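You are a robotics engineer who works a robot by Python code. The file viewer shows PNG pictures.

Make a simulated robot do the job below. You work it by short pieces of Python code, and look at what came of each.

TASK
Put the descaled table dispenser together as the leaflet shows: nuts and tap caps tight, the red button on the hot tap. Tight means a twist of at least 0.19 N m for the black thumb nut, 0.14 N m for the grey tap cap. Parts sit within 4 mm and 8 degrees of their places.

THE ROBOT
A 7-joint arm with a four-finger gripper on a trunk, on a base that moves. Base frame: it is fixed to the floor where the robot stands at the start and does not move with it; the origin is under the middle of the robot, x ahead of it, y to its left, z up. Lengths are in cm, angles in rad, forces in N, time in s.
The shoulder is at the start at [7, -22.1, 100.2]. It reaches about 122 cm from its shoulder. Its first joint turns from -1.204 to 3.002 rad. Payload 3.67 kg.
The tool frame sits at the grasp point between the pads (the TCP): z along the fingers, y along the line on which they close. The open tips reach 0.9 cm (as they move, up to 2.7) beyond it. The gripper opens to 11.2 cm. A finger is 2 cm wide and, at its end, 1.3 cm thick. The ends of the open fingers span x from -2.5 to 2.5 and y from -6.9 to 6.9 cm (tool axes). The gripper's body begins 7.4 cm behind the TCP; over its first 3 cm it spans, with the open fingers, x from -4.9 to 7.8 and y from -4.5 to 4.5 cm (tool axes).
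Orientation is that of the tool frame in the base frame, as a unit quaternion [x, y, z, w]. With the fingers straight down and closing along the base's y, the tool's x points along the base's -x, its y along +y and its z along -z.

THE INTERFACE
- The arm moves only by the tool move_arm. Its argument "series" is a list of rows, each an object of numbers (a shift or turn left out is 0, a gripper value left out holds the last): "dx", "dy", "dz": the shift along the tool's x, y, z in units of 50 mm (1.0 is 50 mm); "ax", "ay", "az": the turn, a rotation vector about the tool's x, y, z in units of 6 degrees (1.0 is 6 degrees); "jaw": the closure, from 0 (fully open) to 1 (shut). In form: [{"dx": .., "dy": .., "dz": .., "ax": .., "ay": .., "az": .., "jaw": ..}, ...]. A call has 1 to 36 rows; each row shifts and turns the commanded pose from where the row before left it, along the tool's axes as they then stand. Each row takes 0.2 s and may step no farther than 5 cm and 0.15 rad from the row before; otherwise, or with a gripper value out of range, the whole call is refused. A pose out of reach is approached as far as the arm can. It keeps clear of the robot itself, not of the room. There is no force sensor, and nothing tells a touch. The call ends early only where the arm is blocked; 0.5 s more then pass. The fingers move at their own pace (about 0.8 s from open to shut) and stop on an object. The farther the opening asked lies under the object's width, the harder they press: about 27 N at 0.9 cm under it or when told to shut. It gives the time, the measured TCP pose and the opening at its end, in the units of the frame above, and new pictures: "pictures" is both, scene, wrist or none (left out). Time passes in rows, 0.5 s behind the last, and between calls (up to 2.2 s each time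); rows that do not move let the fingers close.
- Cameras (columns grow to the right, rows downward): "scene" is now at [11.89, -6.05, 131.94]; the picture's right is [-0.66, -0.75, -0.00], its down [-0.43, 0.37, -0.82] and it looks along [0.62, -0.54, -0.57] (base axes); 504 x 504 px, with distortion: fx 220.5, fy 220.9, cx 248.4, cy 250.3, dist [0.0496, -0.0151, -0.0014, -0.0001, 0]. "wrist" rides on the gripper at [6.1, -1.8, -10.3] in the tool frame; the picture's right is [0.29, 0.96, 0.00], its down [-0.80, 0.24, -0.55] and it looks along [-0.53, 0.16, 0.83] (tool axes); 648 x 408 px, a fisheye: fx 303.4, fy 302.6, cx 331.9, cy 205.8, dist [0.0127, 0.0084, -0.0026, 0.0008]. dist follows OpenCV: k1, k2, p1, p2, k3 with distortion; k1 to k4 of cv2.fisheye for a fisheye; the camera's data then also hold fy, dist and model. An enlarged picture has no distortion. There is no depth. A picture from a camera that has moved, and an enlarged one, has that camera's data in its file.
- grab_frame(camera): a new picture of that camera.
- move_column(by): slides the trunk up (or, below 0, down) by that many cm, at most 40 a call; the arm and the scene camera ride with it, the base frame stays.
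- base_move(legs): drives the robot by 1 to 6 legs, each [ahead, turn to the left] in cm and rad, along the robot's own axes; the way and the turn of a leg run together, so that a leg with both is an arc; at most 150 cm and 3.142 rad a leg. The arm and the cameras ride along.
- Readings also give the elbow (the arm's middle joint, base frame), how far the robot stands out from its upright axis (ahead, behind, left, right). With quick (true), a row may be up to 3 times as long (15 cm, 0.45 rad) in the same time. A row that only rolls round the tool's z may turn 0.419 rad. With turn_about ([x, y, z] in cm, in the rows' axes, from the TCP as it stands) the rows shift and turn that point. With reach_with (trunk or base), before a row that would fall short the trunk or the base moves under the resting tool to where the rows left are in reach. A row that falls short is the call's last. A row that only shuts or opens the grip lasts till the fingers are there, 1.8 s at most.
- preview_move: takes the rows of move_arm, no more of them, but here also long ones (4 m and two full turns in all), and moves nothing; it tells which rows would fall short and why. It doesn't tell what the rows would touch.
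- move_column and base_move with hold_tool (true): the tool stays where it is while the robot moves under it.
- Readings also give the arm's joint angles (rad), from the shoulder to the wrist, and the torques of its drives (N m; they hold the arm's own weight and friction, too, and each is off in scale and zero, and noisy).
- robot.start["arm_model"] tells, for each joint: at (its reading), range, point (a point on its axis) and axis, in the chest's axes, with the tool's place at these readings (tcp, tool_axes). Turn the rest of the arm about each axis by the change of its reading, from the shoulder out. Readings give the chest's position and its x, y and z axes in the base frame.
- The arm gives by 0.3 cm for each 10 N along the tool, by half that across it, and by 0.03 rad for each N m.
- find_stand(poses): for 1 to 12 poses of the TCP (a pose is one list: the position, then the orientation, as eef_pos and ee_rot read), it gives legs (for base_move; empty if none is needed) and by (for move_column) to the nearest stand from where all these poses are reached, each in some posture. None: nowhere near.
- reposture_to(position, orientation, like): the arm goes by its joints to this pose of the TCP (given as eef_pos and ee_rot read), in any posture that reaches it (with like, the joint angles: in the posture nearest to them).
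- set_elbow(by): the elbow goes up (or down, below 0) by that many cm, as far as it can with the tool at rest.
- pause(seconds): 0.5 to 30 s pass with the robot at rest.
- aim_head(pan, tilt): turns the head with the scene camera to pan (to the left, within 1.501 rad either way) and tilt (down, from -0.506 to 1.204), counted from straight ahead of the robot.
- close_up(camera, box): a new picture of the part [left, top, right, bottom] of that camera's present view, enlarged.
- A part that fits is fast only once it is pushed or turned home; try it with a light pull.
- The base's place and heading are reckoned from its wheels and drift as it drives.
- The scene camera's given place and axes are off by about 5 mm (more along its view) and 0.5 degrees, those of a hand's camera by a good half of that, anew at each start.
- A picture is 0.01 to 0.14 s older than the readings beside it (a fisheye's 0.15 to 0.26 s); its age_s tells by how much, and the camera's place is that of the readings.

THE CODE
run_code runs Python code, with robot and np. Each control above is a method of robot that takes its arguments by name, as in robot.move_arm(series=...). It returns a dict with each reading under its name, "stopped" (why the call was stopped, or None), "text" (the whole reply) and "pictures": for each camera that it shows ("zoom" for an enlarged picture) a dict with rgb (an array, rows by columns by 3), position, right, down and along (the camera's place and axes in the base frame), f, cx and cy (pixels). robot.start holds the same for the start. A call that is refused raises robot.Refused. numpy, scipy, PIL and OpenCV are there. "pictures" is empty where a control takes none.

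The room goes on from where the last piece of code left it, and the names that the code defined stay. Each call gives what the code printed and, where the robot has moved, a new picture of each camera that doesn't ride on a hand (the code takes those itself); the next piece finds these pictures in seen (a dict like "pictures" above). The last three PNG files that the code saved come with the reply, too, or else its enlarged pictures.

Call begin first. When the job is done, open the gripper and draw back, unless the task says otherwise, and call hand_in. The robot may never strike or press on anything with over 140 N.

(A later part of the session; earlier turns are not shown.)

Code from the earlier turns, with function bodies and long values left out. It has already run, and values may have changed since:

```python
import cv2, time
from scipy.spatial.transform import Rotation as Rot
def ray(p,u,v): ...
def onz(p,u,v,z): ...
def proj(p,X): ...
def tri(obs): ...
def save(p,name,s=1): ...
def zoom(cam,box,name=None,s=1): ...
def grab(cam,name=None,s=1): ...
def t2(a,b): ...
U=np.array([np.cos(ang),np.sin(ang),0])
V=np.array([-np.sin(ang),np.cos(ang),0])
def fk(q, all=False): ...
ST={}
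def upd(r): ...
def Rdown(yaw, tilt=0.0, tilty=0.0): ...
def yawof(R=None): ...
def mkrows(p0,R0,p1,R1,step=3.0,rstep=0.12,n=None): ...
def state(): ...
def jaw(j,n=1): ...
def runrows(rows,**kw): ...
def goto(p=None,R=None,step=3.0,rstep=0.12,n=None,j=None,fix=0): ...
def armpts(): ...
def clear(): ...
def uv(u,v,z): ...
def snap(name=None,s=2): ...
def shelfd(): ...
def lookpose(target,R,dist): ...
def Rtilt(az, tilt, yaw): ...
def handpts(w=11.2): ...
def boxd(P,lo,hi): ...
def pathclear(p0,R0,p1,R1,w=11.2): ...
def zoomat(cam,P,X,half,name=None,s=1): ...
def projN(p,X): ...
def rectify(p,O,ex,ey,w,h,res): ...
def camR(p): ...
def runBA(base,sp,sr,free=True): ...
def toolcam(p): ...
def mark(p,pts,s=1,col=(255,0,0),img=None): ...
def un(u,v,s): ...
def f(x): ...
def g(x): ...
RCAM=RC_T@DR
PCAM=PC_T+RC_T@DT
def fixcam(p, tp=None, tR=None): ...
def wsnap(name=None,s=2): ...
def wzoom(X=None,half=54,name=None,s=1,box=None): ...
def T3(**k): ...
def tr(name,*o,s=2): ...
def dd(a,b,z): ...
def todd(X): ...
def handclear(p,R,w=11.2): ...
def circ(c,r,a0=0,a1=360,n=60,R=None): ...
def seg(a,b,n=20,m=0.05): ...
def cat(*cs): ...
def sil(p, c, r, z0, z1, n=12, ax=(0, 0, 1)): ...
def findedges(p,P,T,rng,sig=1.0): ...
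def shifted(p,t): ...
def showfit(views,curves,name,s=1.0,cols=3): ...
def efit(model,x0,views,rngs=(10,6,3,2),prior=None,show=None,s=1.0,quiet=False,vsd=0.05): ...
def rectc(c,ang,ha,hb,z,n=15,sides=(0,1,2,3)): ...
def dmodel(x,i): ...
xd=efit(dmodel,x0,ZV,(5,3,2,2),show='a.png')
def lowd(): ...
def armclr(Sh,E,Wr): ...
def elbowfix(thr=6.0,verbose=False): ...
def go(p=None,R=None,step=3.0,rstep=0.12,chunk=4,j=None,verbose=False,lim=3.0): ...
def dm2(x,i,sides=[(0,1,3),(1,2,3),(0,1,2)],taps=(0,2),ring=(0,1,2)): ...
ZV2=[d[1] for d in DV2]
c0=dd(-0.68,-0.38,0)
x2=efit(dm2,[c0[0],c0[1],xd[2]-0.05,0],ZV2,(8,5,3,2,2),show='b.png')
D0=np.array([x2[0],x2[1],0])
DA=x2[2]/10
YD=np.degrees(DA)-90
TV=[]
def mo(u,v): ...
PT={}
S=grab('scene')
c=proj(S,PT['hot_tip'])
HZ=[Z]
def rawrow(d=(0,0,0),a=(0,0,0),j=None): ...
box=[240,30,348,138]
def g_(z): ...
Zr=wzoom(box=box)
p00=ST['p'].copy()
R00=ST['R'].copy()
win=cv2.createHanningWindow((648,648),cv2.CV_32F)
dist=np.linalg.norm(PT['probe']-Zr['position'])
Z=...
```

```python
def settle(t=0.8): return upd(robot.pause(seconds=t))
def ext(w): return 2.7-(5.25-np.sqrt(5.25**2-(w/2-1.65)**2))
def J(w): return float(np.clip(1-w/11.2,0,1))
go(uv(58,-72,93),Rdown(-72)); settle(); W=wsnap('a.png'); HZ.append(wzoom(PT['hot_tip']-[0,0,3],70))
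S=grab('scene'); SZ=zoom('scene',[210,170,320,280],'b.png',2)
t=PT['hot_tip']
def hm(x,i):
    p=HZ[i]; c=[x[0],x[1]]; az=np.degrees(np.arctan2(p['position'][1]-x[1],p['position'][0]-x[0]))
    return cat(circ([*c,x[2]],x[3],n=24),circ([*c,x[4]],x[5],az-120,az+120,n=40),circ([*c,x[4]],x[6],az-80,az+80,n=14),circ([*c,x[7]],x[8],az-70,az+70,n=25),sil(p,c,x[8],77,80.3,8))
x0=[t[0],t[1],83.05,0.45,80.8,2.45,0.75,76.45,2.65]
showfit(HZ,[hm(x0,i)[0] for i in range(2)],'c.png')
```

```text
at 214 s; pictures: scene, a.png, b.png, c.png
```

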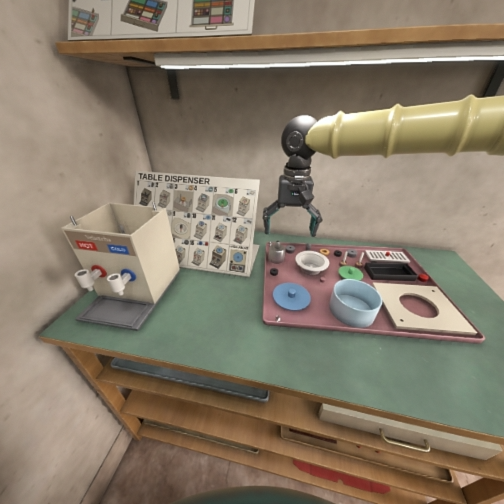

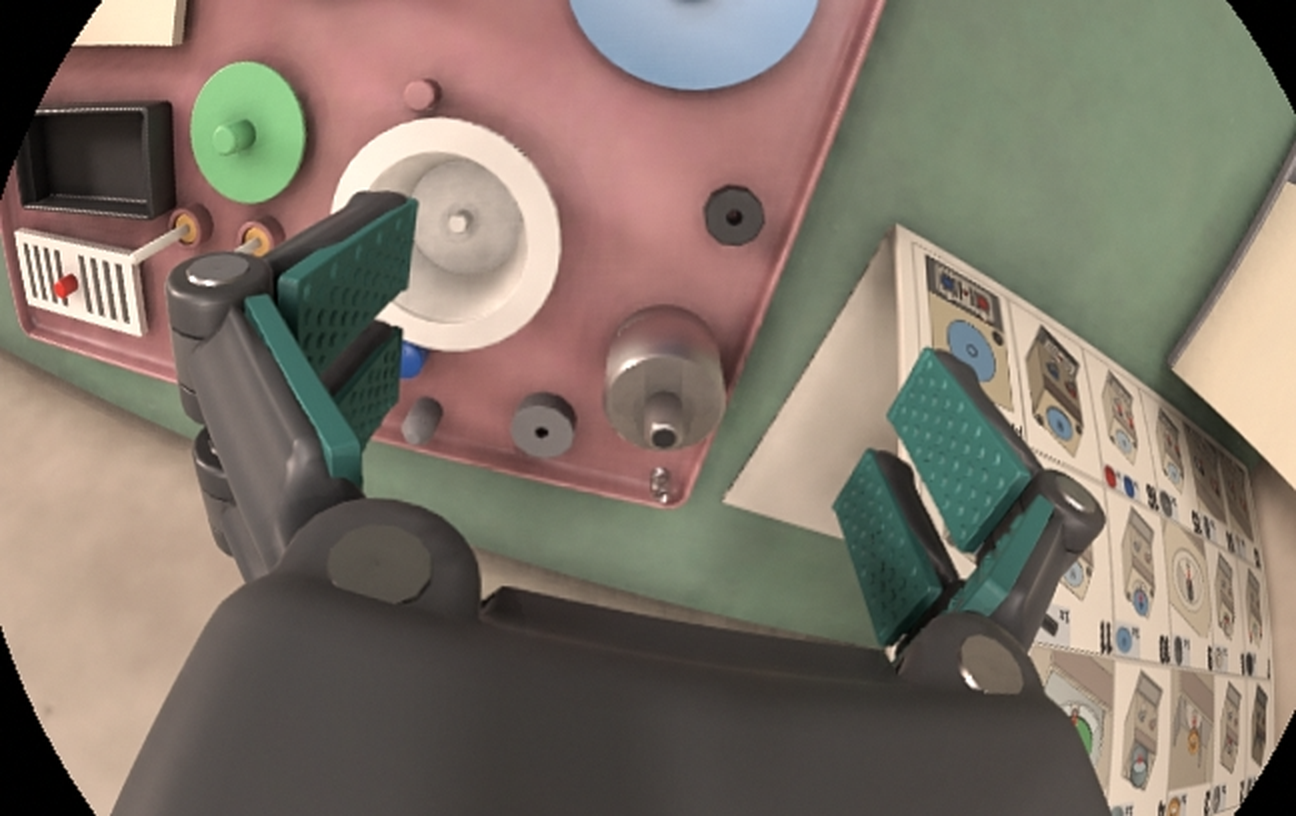

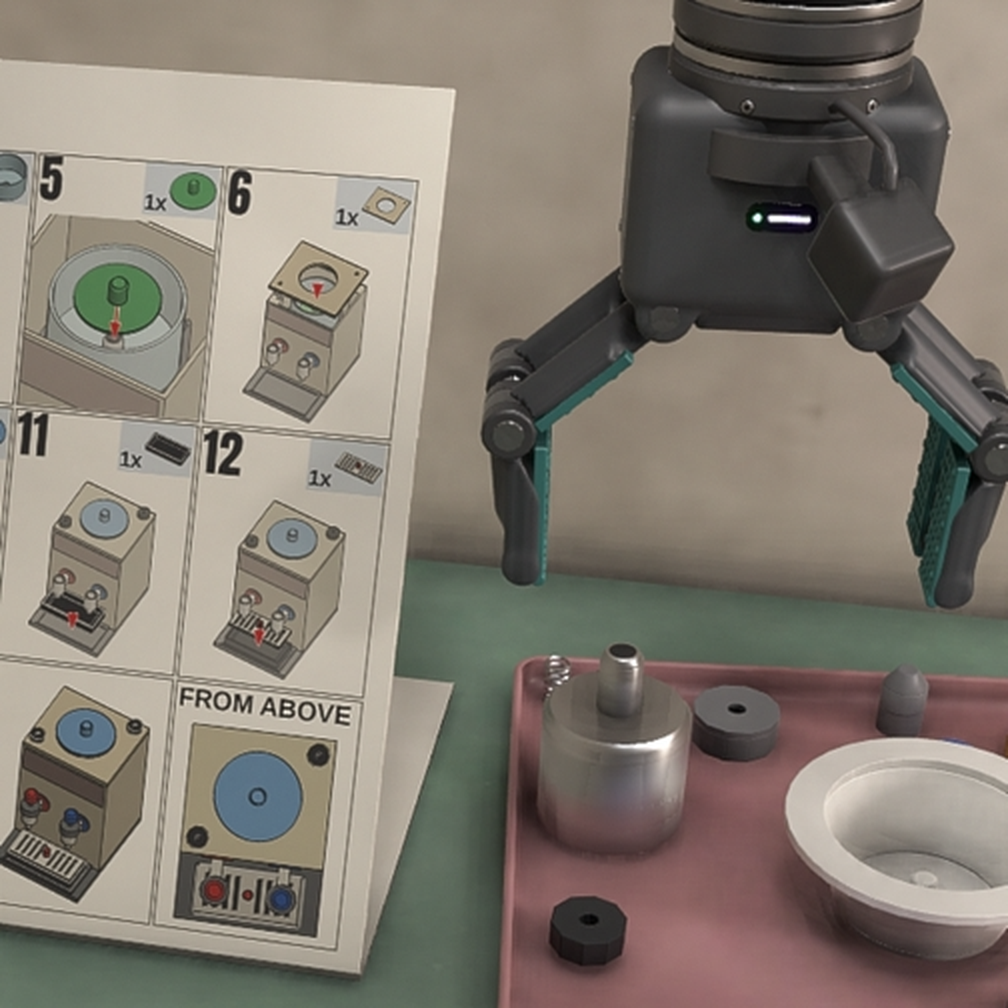

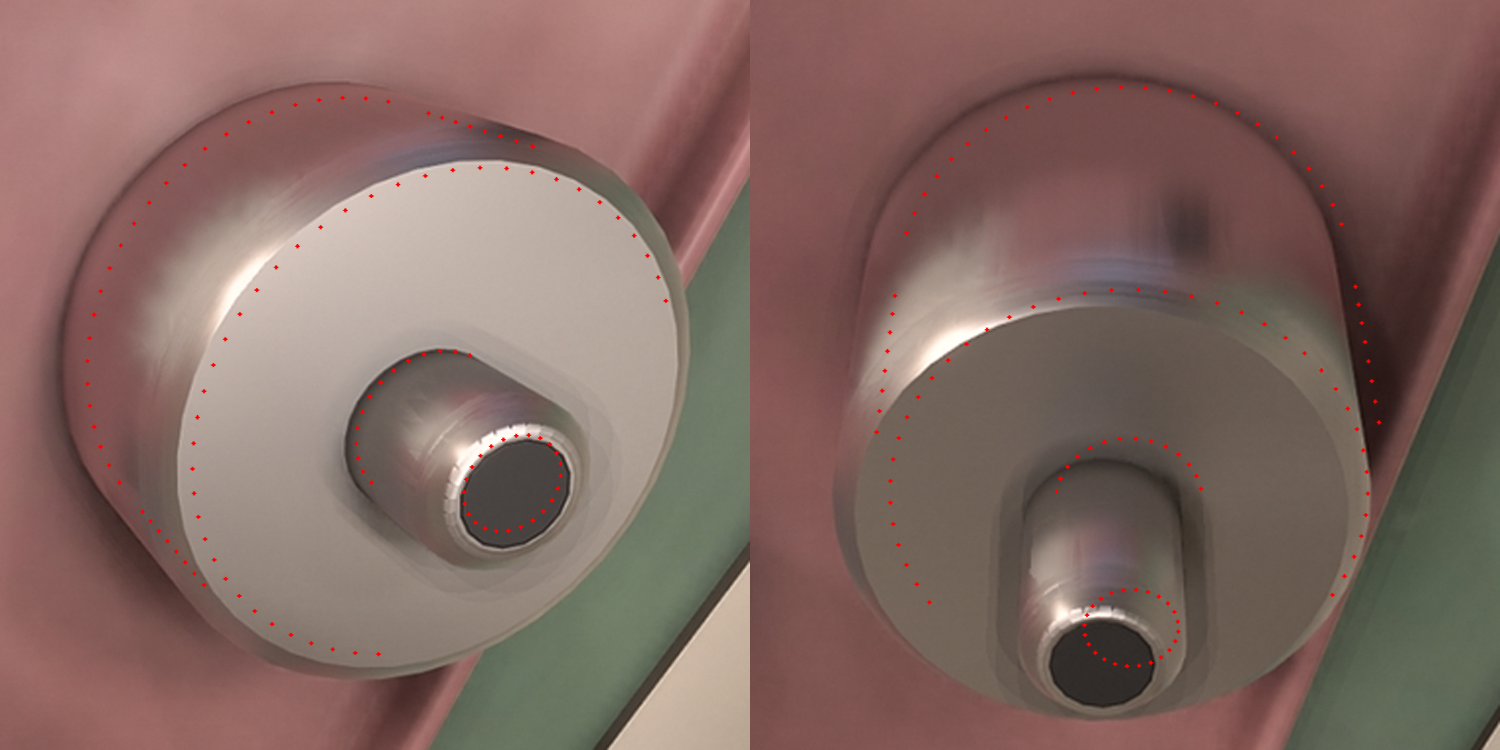

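```python
def blob(p,X,tol=18,rad=60):
    # centroid of the like-coloured region nearest to the projection of X
    c=projN(p,X).round().astype(int); im=cv2.GaussianBlur(p['rgb'],(0,0),1)
    m=np.zeros((im.shape[0]+2,im.shape[1]+2),np.uint8)
    cv2.floodFill(im.copy(),m,(int(c[0]),int(c[1])),0,(tol,)*3,(tol,)*3,4|cv2.FLOODFILL_FIXED_RANGE|cv2.FLOODFILL_MASK_ONLY|(1<<8))
    ys,xs=np.nonzero(m[1:-1,1:-1]); return xs.mean(),ys.mean(),len(xs)
t2=t+[-0.1,-0.25,0.1]
bl=[blob(z,t2,10) for z in HZ]; print(bl)
X,r=tri([(z,b[0],b[1]) for z,b in zip(HZ,bl)]); print(X,r)
x0=[X[0],X[1],X[2],0.5,80.9,2.5,0.8,76.5,2.75]
xh=efit(hm,x0,HZ,(10,6,3,2),show='c.png')
S=SZ
for n,o in dict(BR=[(W,896/2,225/2),(TV[6],1192-648,850-816),(TV[1],499,197)],flap=[(W,724/2,501/2),(TV[6],1095-648,1007-816)]).items():
    X,r=tri(o); print(n,X,X@U,X@V,r)
X=tri([(SZ,456/2,90/2),(TV[6],1283-648,1135-816)]); print(X[0]@U,X[0]@V,X)
```

```text
[(np.float64(326.70854271356785), np.float64(426.1525810872545), 2189), (np.float64(309.93382772390186), np.float64(435.6771249286937), 1753)]
[ 76.355 -64.988  83.763] [0.006 0.006]
fit [ 76.341 -64.994  83.773   0.496  81.392   2.484   0.791  76.437   2.732] n 230 med|r| 0.19 inl 0.88 vshift 0.020
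BR [ 81.427 -52.813  76.357] 68.90642434963847 -68.3486924711086 [0.068 0.066 0.005]
flap [ 85.527 -71.581  75.893] 69.08137411075299 -87.55782085871664 [0.07 0.07]
67.39774023104631 -81.35814195368042 (array([ 82.611, -65.856, 101.005]), array([2.62, 2.62]))
at 214 s; pictures: c.png
```

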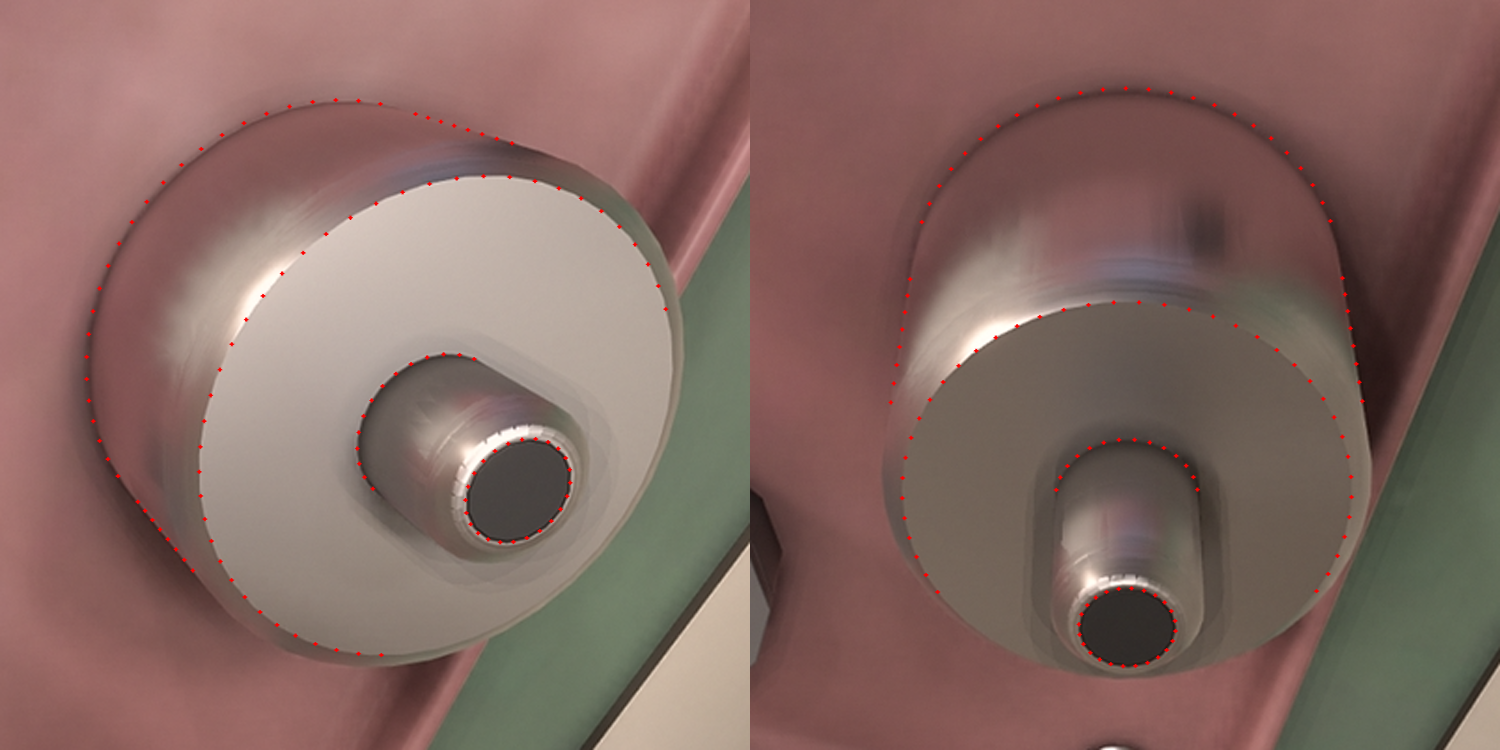

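```python
def mv(d=(0,0,0),R=None,step=1.0,j=None,wait=0.7,rstep=0.1,n=None):
    # relative move in base axes
    rows=mkrows(np.zeros(3),ST['R'],np.array(d,float),ST['R'] if R is None else R,step,rstep,n)
    if j is not None:
        for x in rows: x['jaw']=float(j)
    r=runrows(rows)
    if 'short' in r['text']: print(r['text'][:400])
    if wait: settle(max(wait,0.5))
    return r
def scz(X,half=42,name=None,s=2):
    S=grab('scene'); return zoomat('scene',S,X,half,name,s)
HT=np.array([xh[0],xh[1],0.])
go(HT+[0,0,89],Rdown(YD),j=J(3.6)); settle()
W=wsnap(); Z=wzoom(HT+[0,0,81],70); HZ=[Z]
def hm1(x,i): return hm([x[0],x[1],*xh[2:]],i)
x=efit(hm1,xh[:2],[Z],(10,6,3,2),show='a.png'); print(Z['TP'],ST['p'],yawof(Z['TR']),Z['TR'][:,2])
mv([x[0]-Z['TP'][0],x[1]-Z['TP'][1],84.35-Z['TP'][2]],Rdown(YD))
W=wsnap('b.png'); Z=wzoom(HT+[0,0,81],80); HZ=[Z]
x=efit(hm1,xh[:2],[Z],(10,6,3,2),show='a.png'); print(Z['TP'],ST['p'],Z['TR'].T@(np.r_[x,83]-Z['TP']),Z['TR'][:,2]); 
scz(HT+[0,0,85],name='c.png');
```

```text
fit [ 76.307 -64.961] n 102 med|r| 0.30 inl 0.84 
[ 76.046 -65.06   88.855] [ 76.1  -65.03  88.93] -76.58260923450673 [ 0.002  0.001 -1.   ]
fit [ 76.301 -64.927] n 86 med|r| 0.48 inl 0.79 
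[ 76.426 -64.806  84.419] [ 76.37 -64.85  84.42] [-0.091 -0.154  1.418] [ 0.003  0.001 -1.   ]
at 218 s; pictures: scene, b.png, a.png, c.png
```

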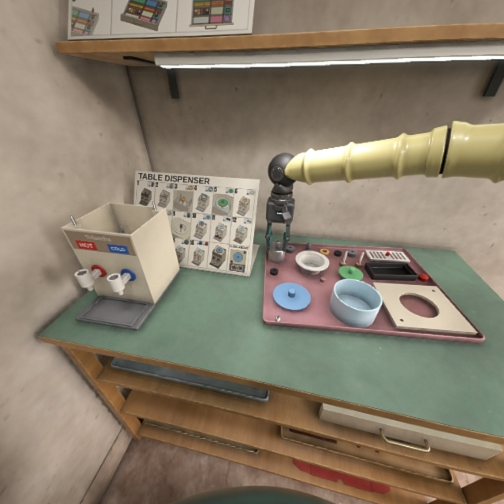

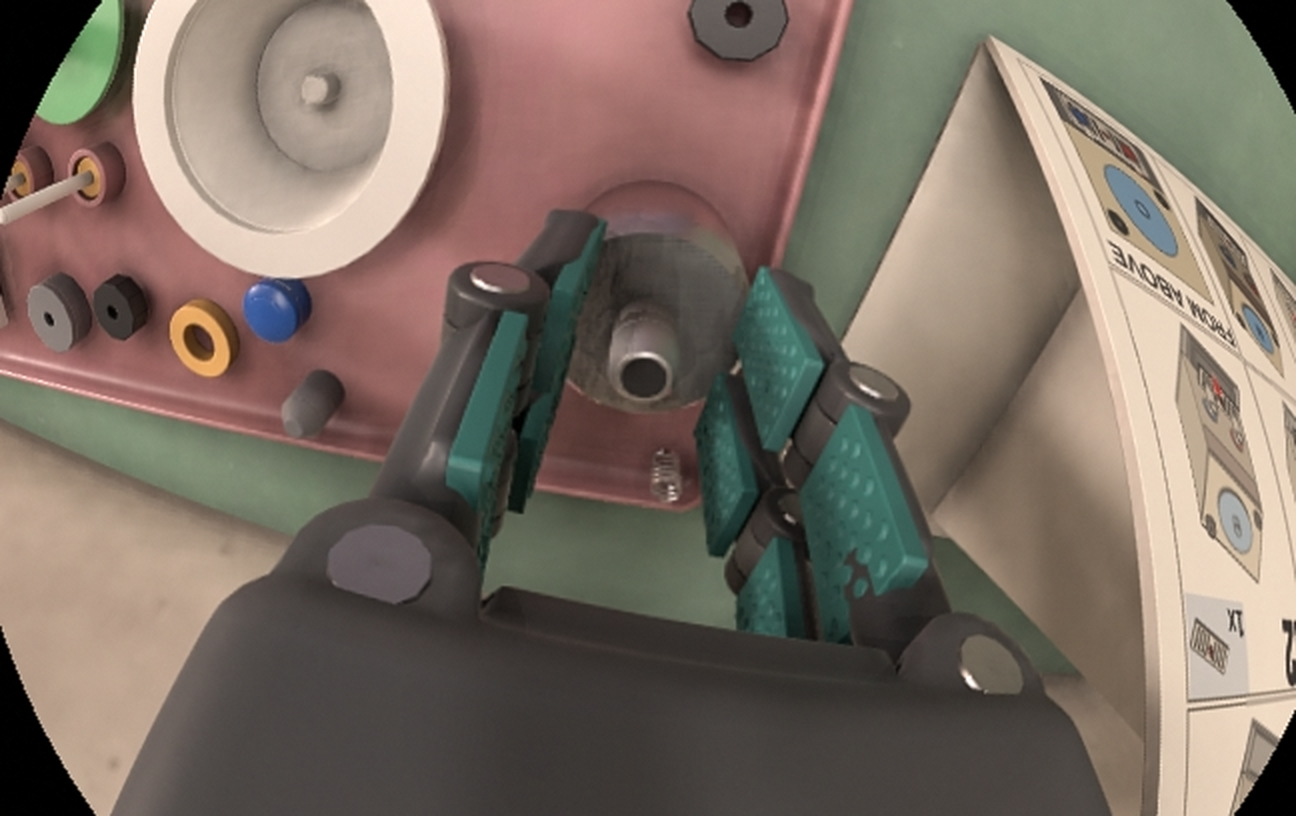

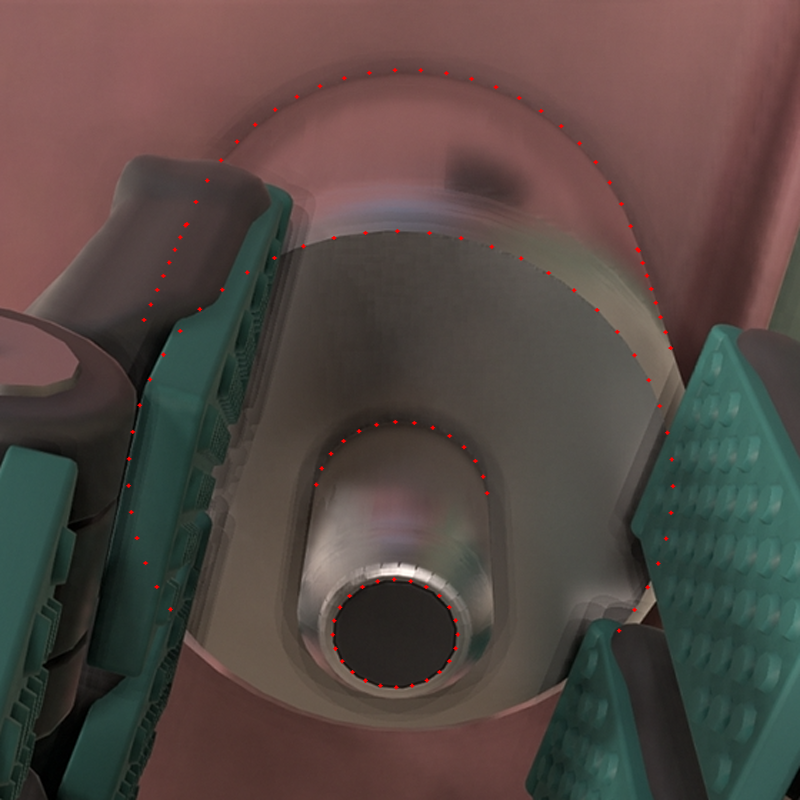

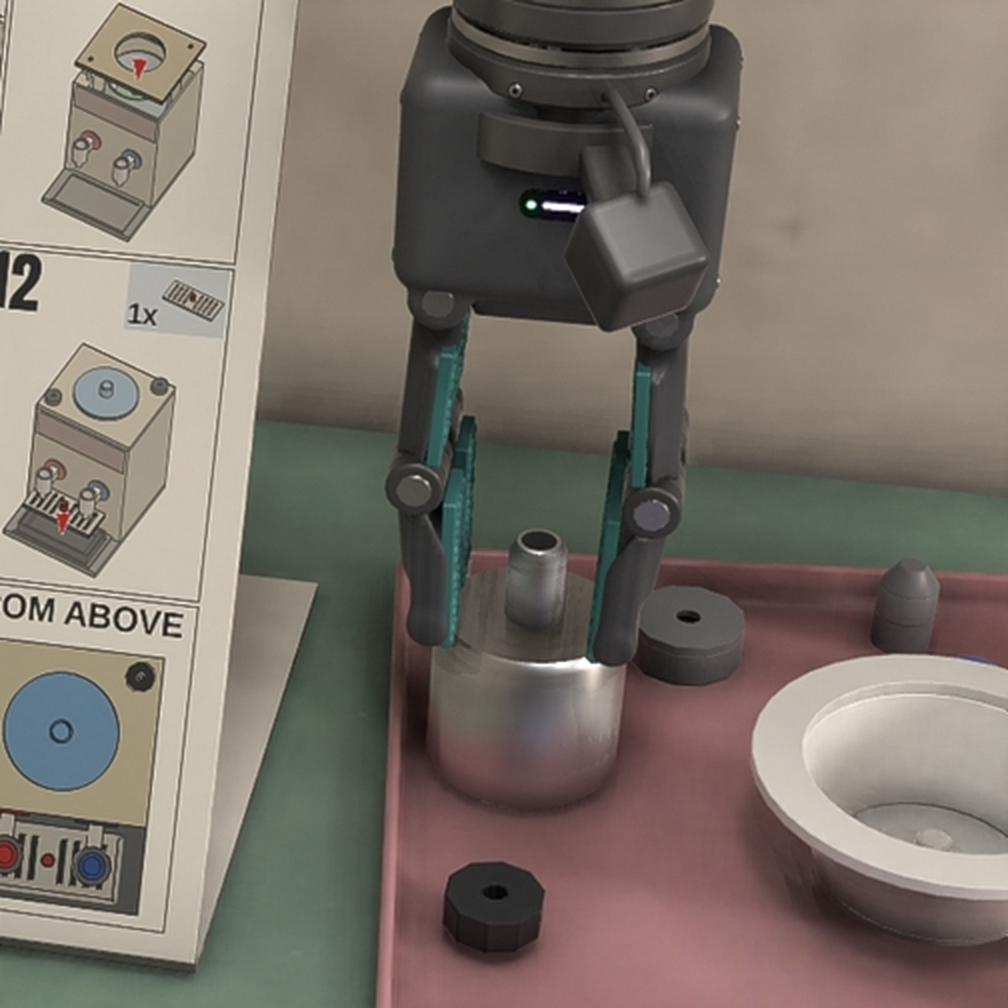

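```python
mv([x[0]-Z['TP'][0],x[1]-Z['TP'][1],-0.05])
jaw(J(2.0)); jaw(1); settle(); state()
W=wsnap(); Zg=wzoom(HT+[0,0,81],80); print(Zg['TP'])
mv([0,0,2.5]); state()
W=wsnap('b.png'); Z=wzoom(HT+[0,0,83.5],80,'a.png',1.4)
scz(HT+[0,0,85],name='c.png');
```

```text
t 221.4 p [ 76.41 -64.95  84.27] yaw -77.18 zaxis [-0.004 -0.002 -1.   ] w 1.19 
  q [ 2.201  0.628  0.972  1.716 -1.096 -1.335  1.157] tq [42.83 -7.24 16.54 -9.9   0.06  0.16 -0.25] elbow [31.12, -53.0, 116.17] chest [53.78, 9.76, 92.09]
[ 76.363 -65.012  84.242]
t 223.2 p [ 76.32 -64.97  86.66] yaw -77.18 zaxis [-0.004 -0.002 -1.   ] w 1.19 
  q [ 2.218  0.63   0.99   1.703 -1.079 -1.372  1.15 ] tq [ 43.65  -7.45  17.15 -10.24   0.1    0.16  -0.25] elbow [30.8, -52.45, 116.99] chest [53.78, 9.75, 92.13]
at 223 s; pictures: scene, b.png, a.png, c.png
```

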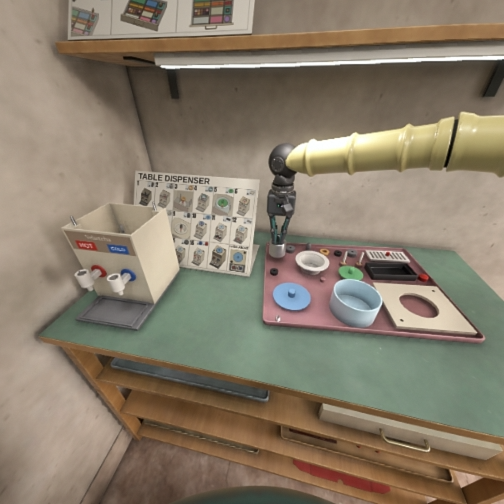

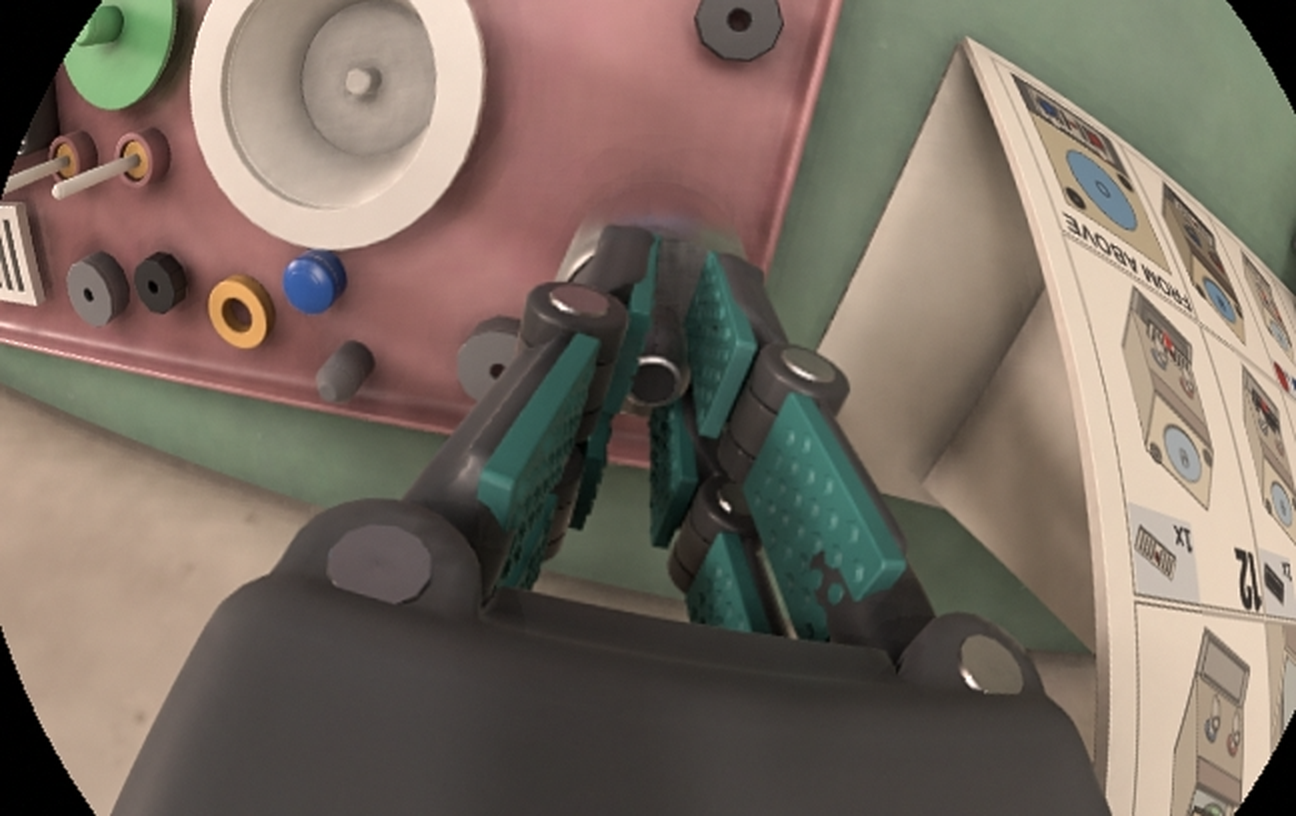

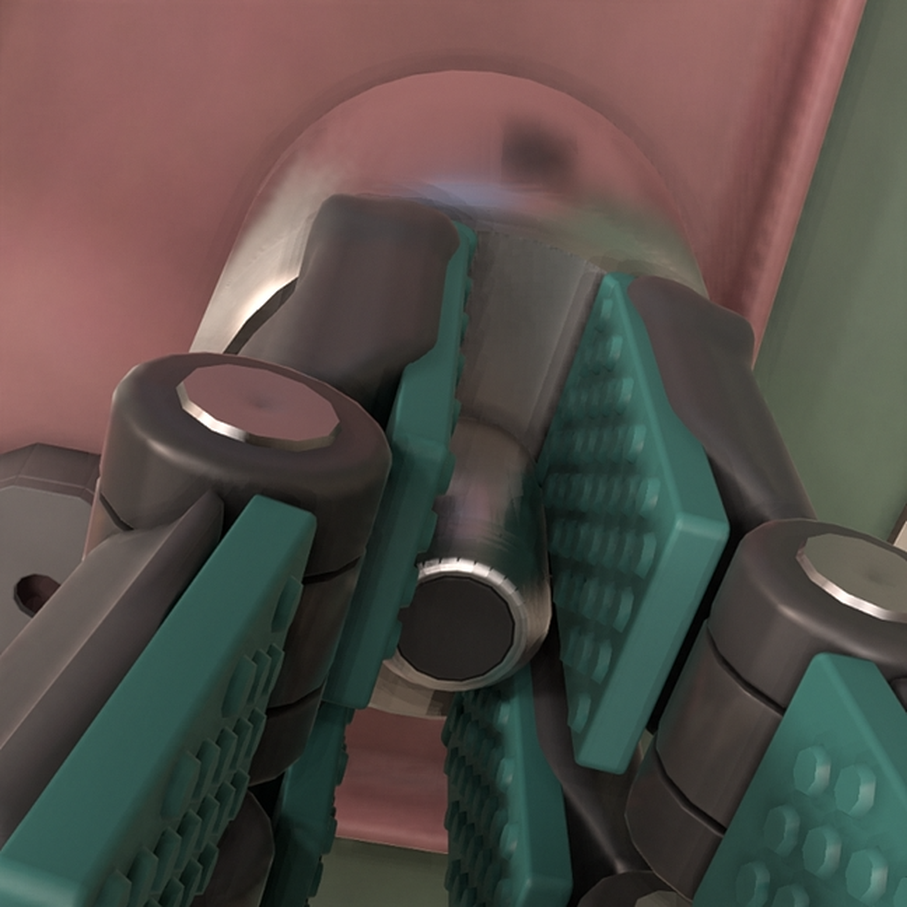

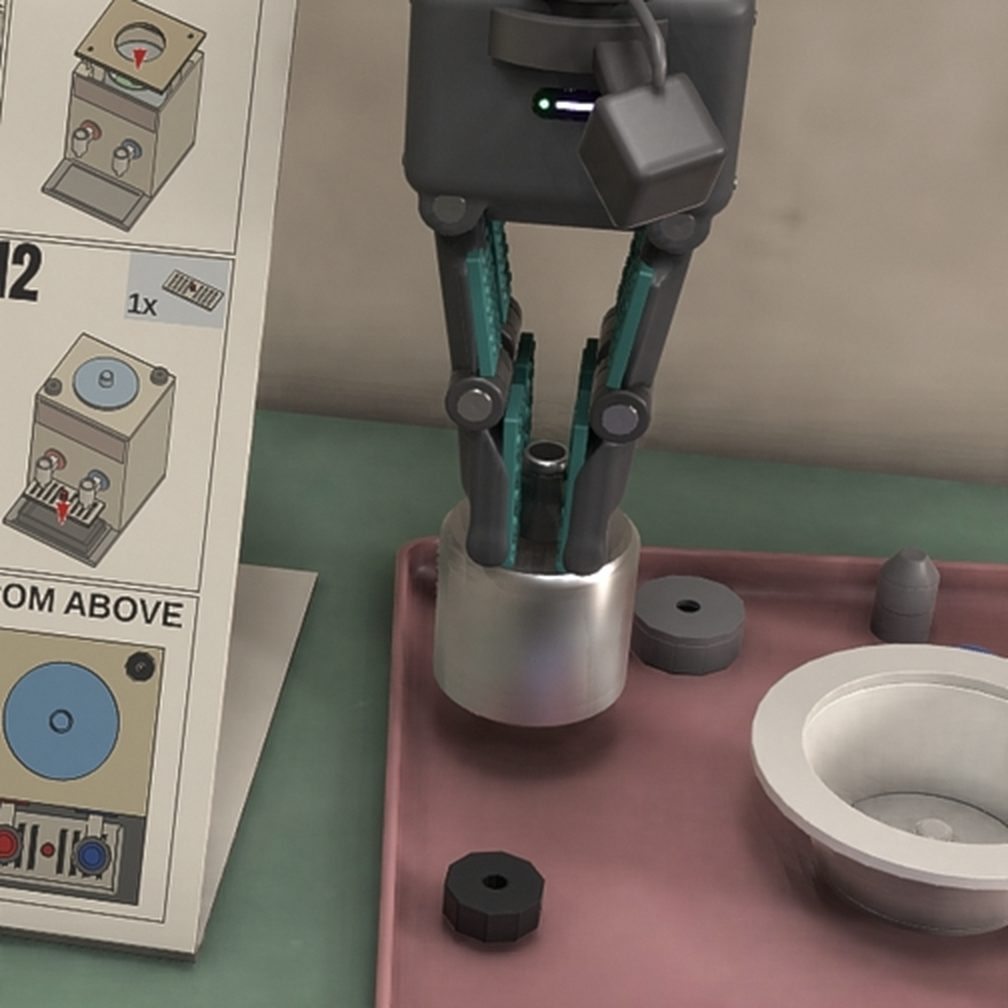

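```python
RH=Rdown(0)
def handcam(p):
    q=dict(p); R=RH@RCAM; q['position']=RH@PCAM; q['right'],q['down'],q['along']=R.T; return q
def h2w(h,Z=None):
    TP,TR=(ST['p'],ST['R']) if Z is None else (Z['TP'],Z['TR'])
    return TP+TR@RH.T@np.array(h,float)
Hc=handcam(Z); dz=-84.26
def hh(x,i):
    az=np.degrees(np.arctan2(Hc['position'][1],Hc['position'][0]))
    return cat(circ([x[0],x[1],xh[2]+dz+x[4]],xh[3],-40,200,n=24),circ([x[2],x[3],xh[7]+dz+x[4]],xh[8]-0.03,az-70,az+70,n=30))
xg=efit(hh,[0,0,0,0,0],[Hc],(10,6,3,2),prior=[1,1,1,1,0.03],show='a.png')
go(ST['p']+[0,0,5]); go(uv(64,-60,98)); go(uv(78,-54,110.5)); print(go(dd(0,1.5,110.5),Rdown(YD))); settle(); state()
W=wsnap('b.png')
A2=ZV2[1]; im=(255*(A2['rgb'][150:400,150:400]/255.)**0.55).astype(np.uint8); im2=(255*(ZV2[2]['rgb'][190:440,140:390]/255.)**0.55).astype(np.uint8); save(np.hstack([im,im2]),'c.png',3)
```

```text
fit [0.068 0.025 0.051 0.037 0.009] n 50 med|r| 0.29 inl 0.88 
12.26136025154495
t 232.0 p [109.58 -35.21 110.5 ] yaw -77.25 zaxis [ 0.  0. -1.] w 1.19 
  q [ 2.374 -0.066  1.257  1.187 -0.703 -1.6    1.412] tq [ 40.24  16.44  11.41 -14.94   0.11   0.23  -0.22] elbow [61.63, -36.21, 128.15] chest [53.77, 9.66, 92.27]
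at 232 s; pictures: scene, a.png, b.png, c.png
```

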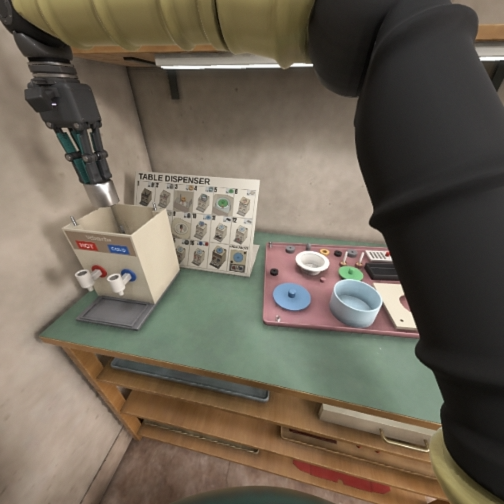

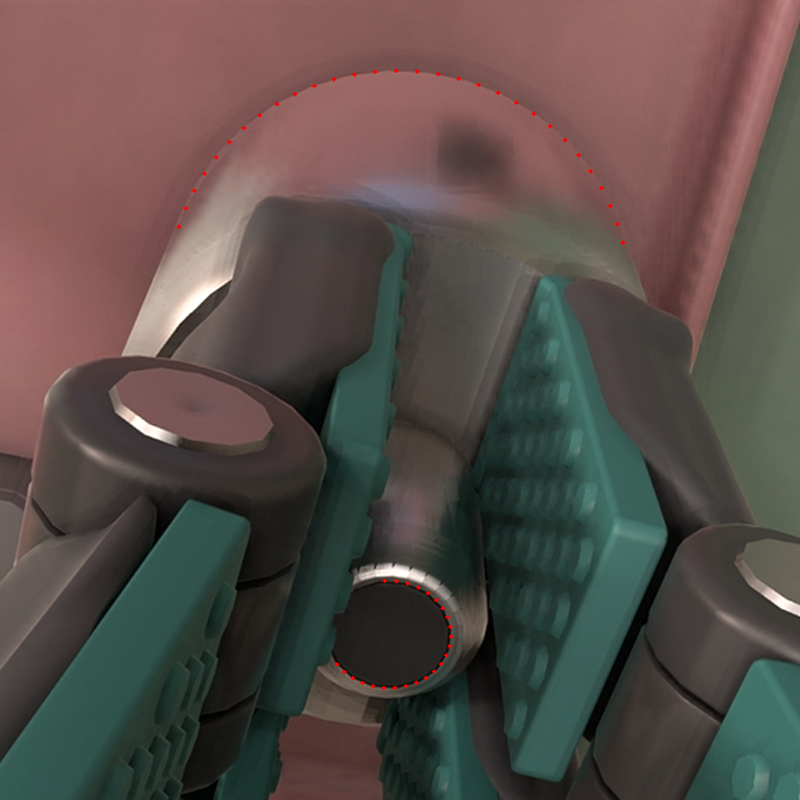

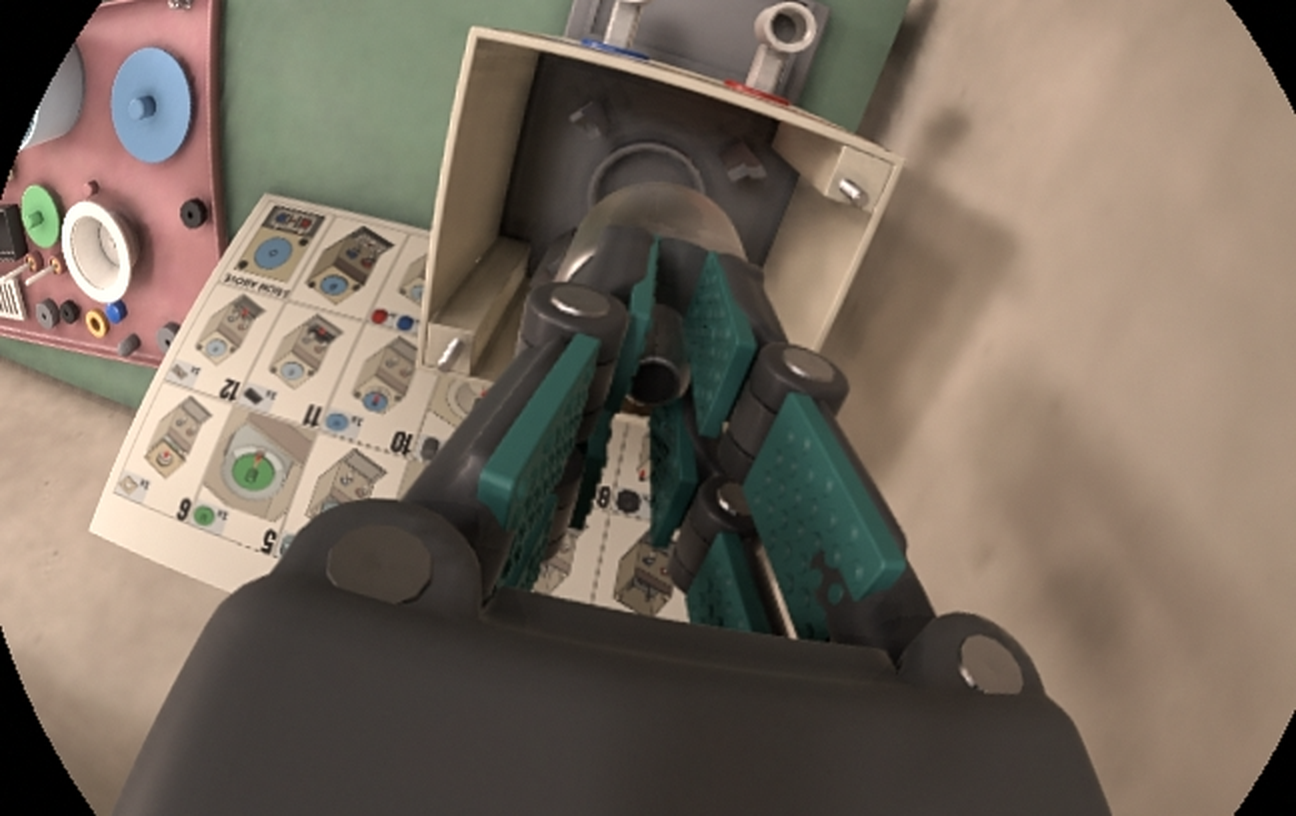

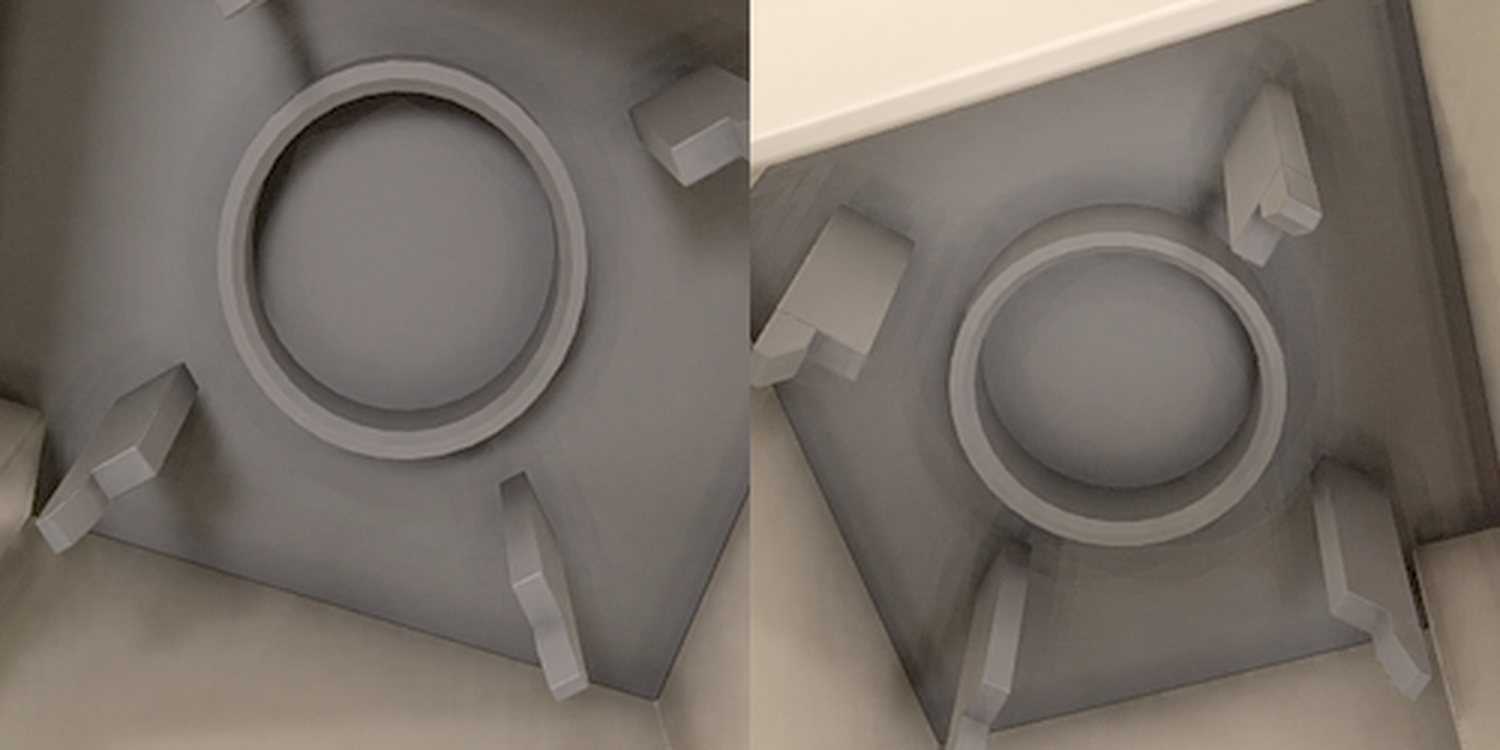

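```python
def pa(u,v): return (ZV2[1],(u+.5)/3-.5+150,(v+.5)/3-.5+150)
def pb(u,v): return (ZV2[2],(u-750+.5)/3-.5+140,(v+.5)/3-.5+190)
for n,o in dict(floor=(pa(406,250),pb(1120,368)),top=(pa(403,260),pb(1118,388)),step=(pa(154,474),pb(856,380)),postbase=(pa(198,386),pb(914,243)),posttop=(pa(57,553),pb(764,387))).items():
    X,r=tri(o); print(n,todd(X),r)
HOFF=np.array([xg[2],xg[3],0])
tgt=dd(0,0,95.6)-Rdown(YD)@RH.T@HOFF
go(dd(0,0,104),Rdown(YD)); go(tgt,Rdown(YD),step=2); settle()
W=wsnap('b.png'); Z=wzoom(dd(0,1,86.6),60); 
def rm(x,i): return circ([x[0],x[1],86.65],xd[15],np.degrees(DA)+90-95,np.degrees(DA)+90+95,n=50)
x=efit(rm,D0[:2],[Z],(8,5,3,2),show='a.png'); print('ring',x,'D0',D0,'tank',h2w([*HOFF[:2],-7.9],Z),Z['TR'][:,2]); state()
```

```text
floor [-0.027  0.059 86.372] [0.038 0.038]
top [-0.071  0.066 87.489] [0.037 0.037]
step [-3.174 -3.444 91.925] [0.046 0.046]
postbase [-3.253 -3.547 85.244] [0.213 0.213]
posttop [-4.173 -4.239 94.07 ] [0.156 0.156]
fit [109.666 -36.744] n 34 med|r| 0.54 inl 0.68 
ring [109.666 -36.744] D0 [109.742 -36.841   0.   ] tank [109.491 -36.907  87.534] [ 0.     0.001 -1.   ]
t 235.6 p [109.4  -36.84  95.47] yaw -76.76 zaxis [ 0.001  0.002 -1.   ] w 1.19 
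  q [ 2.262 -0.031  1.178  1.386 -0.801 -1.379  1.468] tq [ 43.01  13.25  13.33 -14.04   0.09   0.17  -0.24] elbow [61.88, -40.51, 124.53] chest [53.77, 9.66, 92.32]
at 236 s; pictures: scene, b.png, a.png
```

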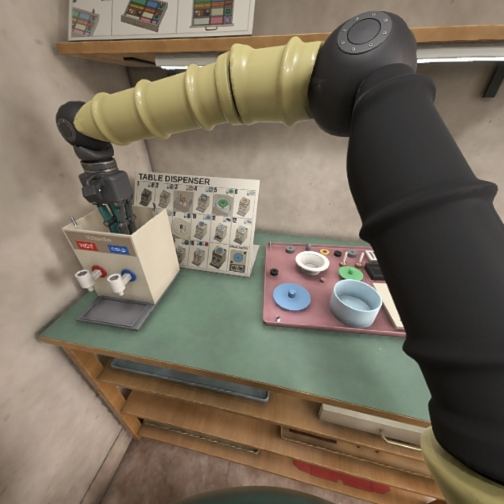

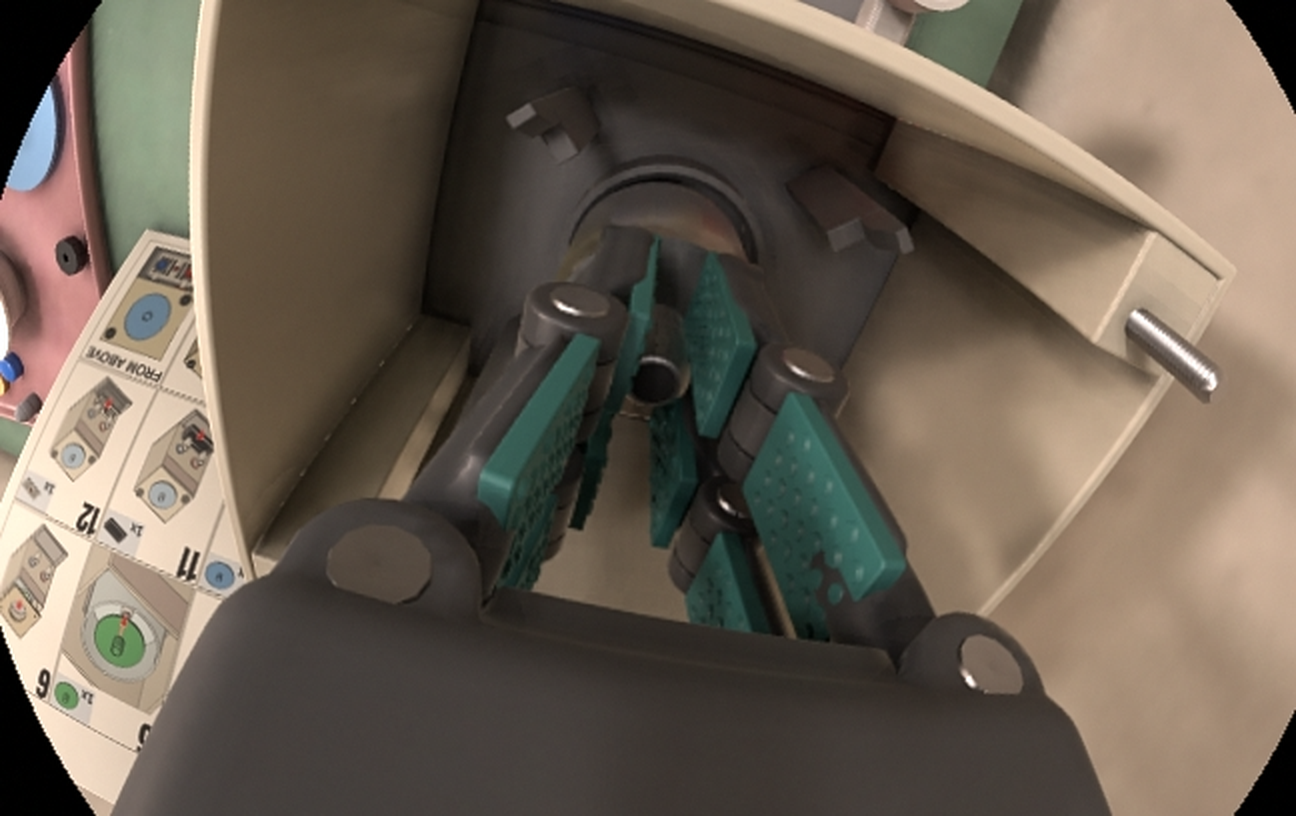

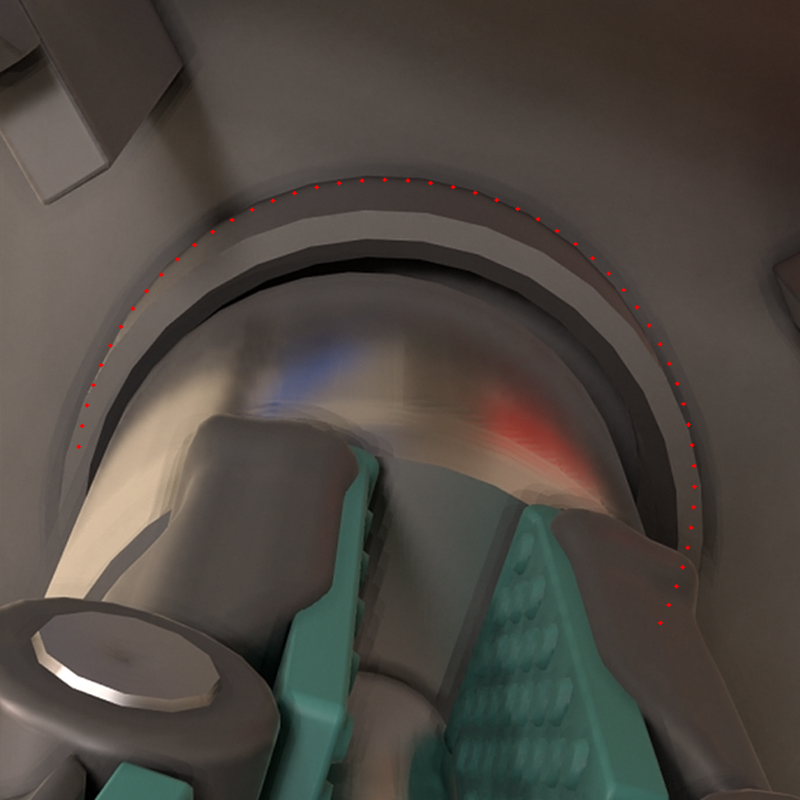

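```python
def jac():
    r=ST['r']; C=np.array(r['chest axes']).T; q=ST['q']; t0,R0=fk(q); Jv=np.zeros((6,7))
    for i in range(7):
        dq=q.copy(); dq[i]+=1e-4; t1,R1=fk(dq); Jv[:3,i]=C@(t1-t0)/1e-4/100; Jv[3:,i]=C@Rot.from_matrix(R1@R0.T).as_rotvec()/1e-4
    return Jv
def force(tq0):
    # force that the tool puts on things (N, base axes), from the change of the drive torques
    Jv=jac(); w=1/np.array([0.5,0.4,0.4,0.25,0.06,0.06,0.04]); d=ST['tq']-tq0
    A=np.vstack([Jv.T*w[:,None],np.c_[np.zeros((3,3)),np.eye(3)/0.15]]); return np.linalg.lstsq(A,np.r_[d*w,0,0,0],rcond=None)[0]
def tqavg(n=4):
    T=[]
    for i in range(n): upd(robot.pause(seconds=0.5)); T.append(ST['tq'])
    ST['tq']=np.mean(T,0); return ST['tq'].copy()
def push(total,step=0.3,fmax=12,d=(0,0,-1),tq0=None,quiet=False):
    d=np.array(d,float); tq0=tqavg(2) if tq0 is None else tq0; p0=ST['p'].copy(); n=int(np.ceil(total/step-1e-6)); s=total/n
    for i in range(n):
        mv(d*s,wait=0.5); F=force(tq0)
        if not quiet: print('  cmd %.2f went %.2f'%((i+1)*s,(ST['p']-p0)@d),'p',ST['p'],'F',F[:3].round(1),'M',F[3:].round(2),'w',ST['w'])
        if F[:3]@d>fmax or np.linalg.norm(F[:3])>2*fmax+5: break
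    return tq0
mv([0.2,0.13,0.1]); W=wsnap(); Z=wzoom(dd(0,1,86.6),60,'a.png'); print('tank',h2w([*HOFF[:2],-7.9],Z))
tq0=push(1.6,0.27,8)
W=wsnap(); Z=wzoom(dd(0,1,86.6),60,'b.png'); print('tank',h2w([*HOFF[:2],-7.9],Z))
```

```text
tank [109.722 -36.894  87.613]
  cmd 0.27 went 0.33 p [109.69 -36.81  95.1 ] F [-0.2  0.1  0.3] M [-0.   -0.04  0.01] w 1.19
  cmd 0.53 went 0.54 p [109.61 -36.89  94.89] F [-0.3 -0.2 -0.1] M [ 0.02 -0.03 -0.01] w 1.19
  cmd 0.80 went 0.83 p [109.63 -36.97  94.6 ] F [-0.1  0.1  0.2] M [-0.08 -0.02  0.  ] w 1.19
  cmd 1.07 went 0.93 p [109.72 -36.95  94.5 ] F [-0.2  0.1  0.1] M [-0.08 -0.05 -0.02] w 1.19
  cmd 1.33 went 1.21 p [109.58 -36.85  94.22] F [0.2 0.3 0.1] M [-0.06  0.02 -0.01] w 1.19
  cmd 1.60 went 1.55 p [109.51 -36.95  93.88] F [-0.5  0.2  0.4] M [-0.02 -0.05  0.  ] w 1.19
tank [109.663 -36.959  86.021]
at 244 s; pictures: scene, a.png, b.png
```

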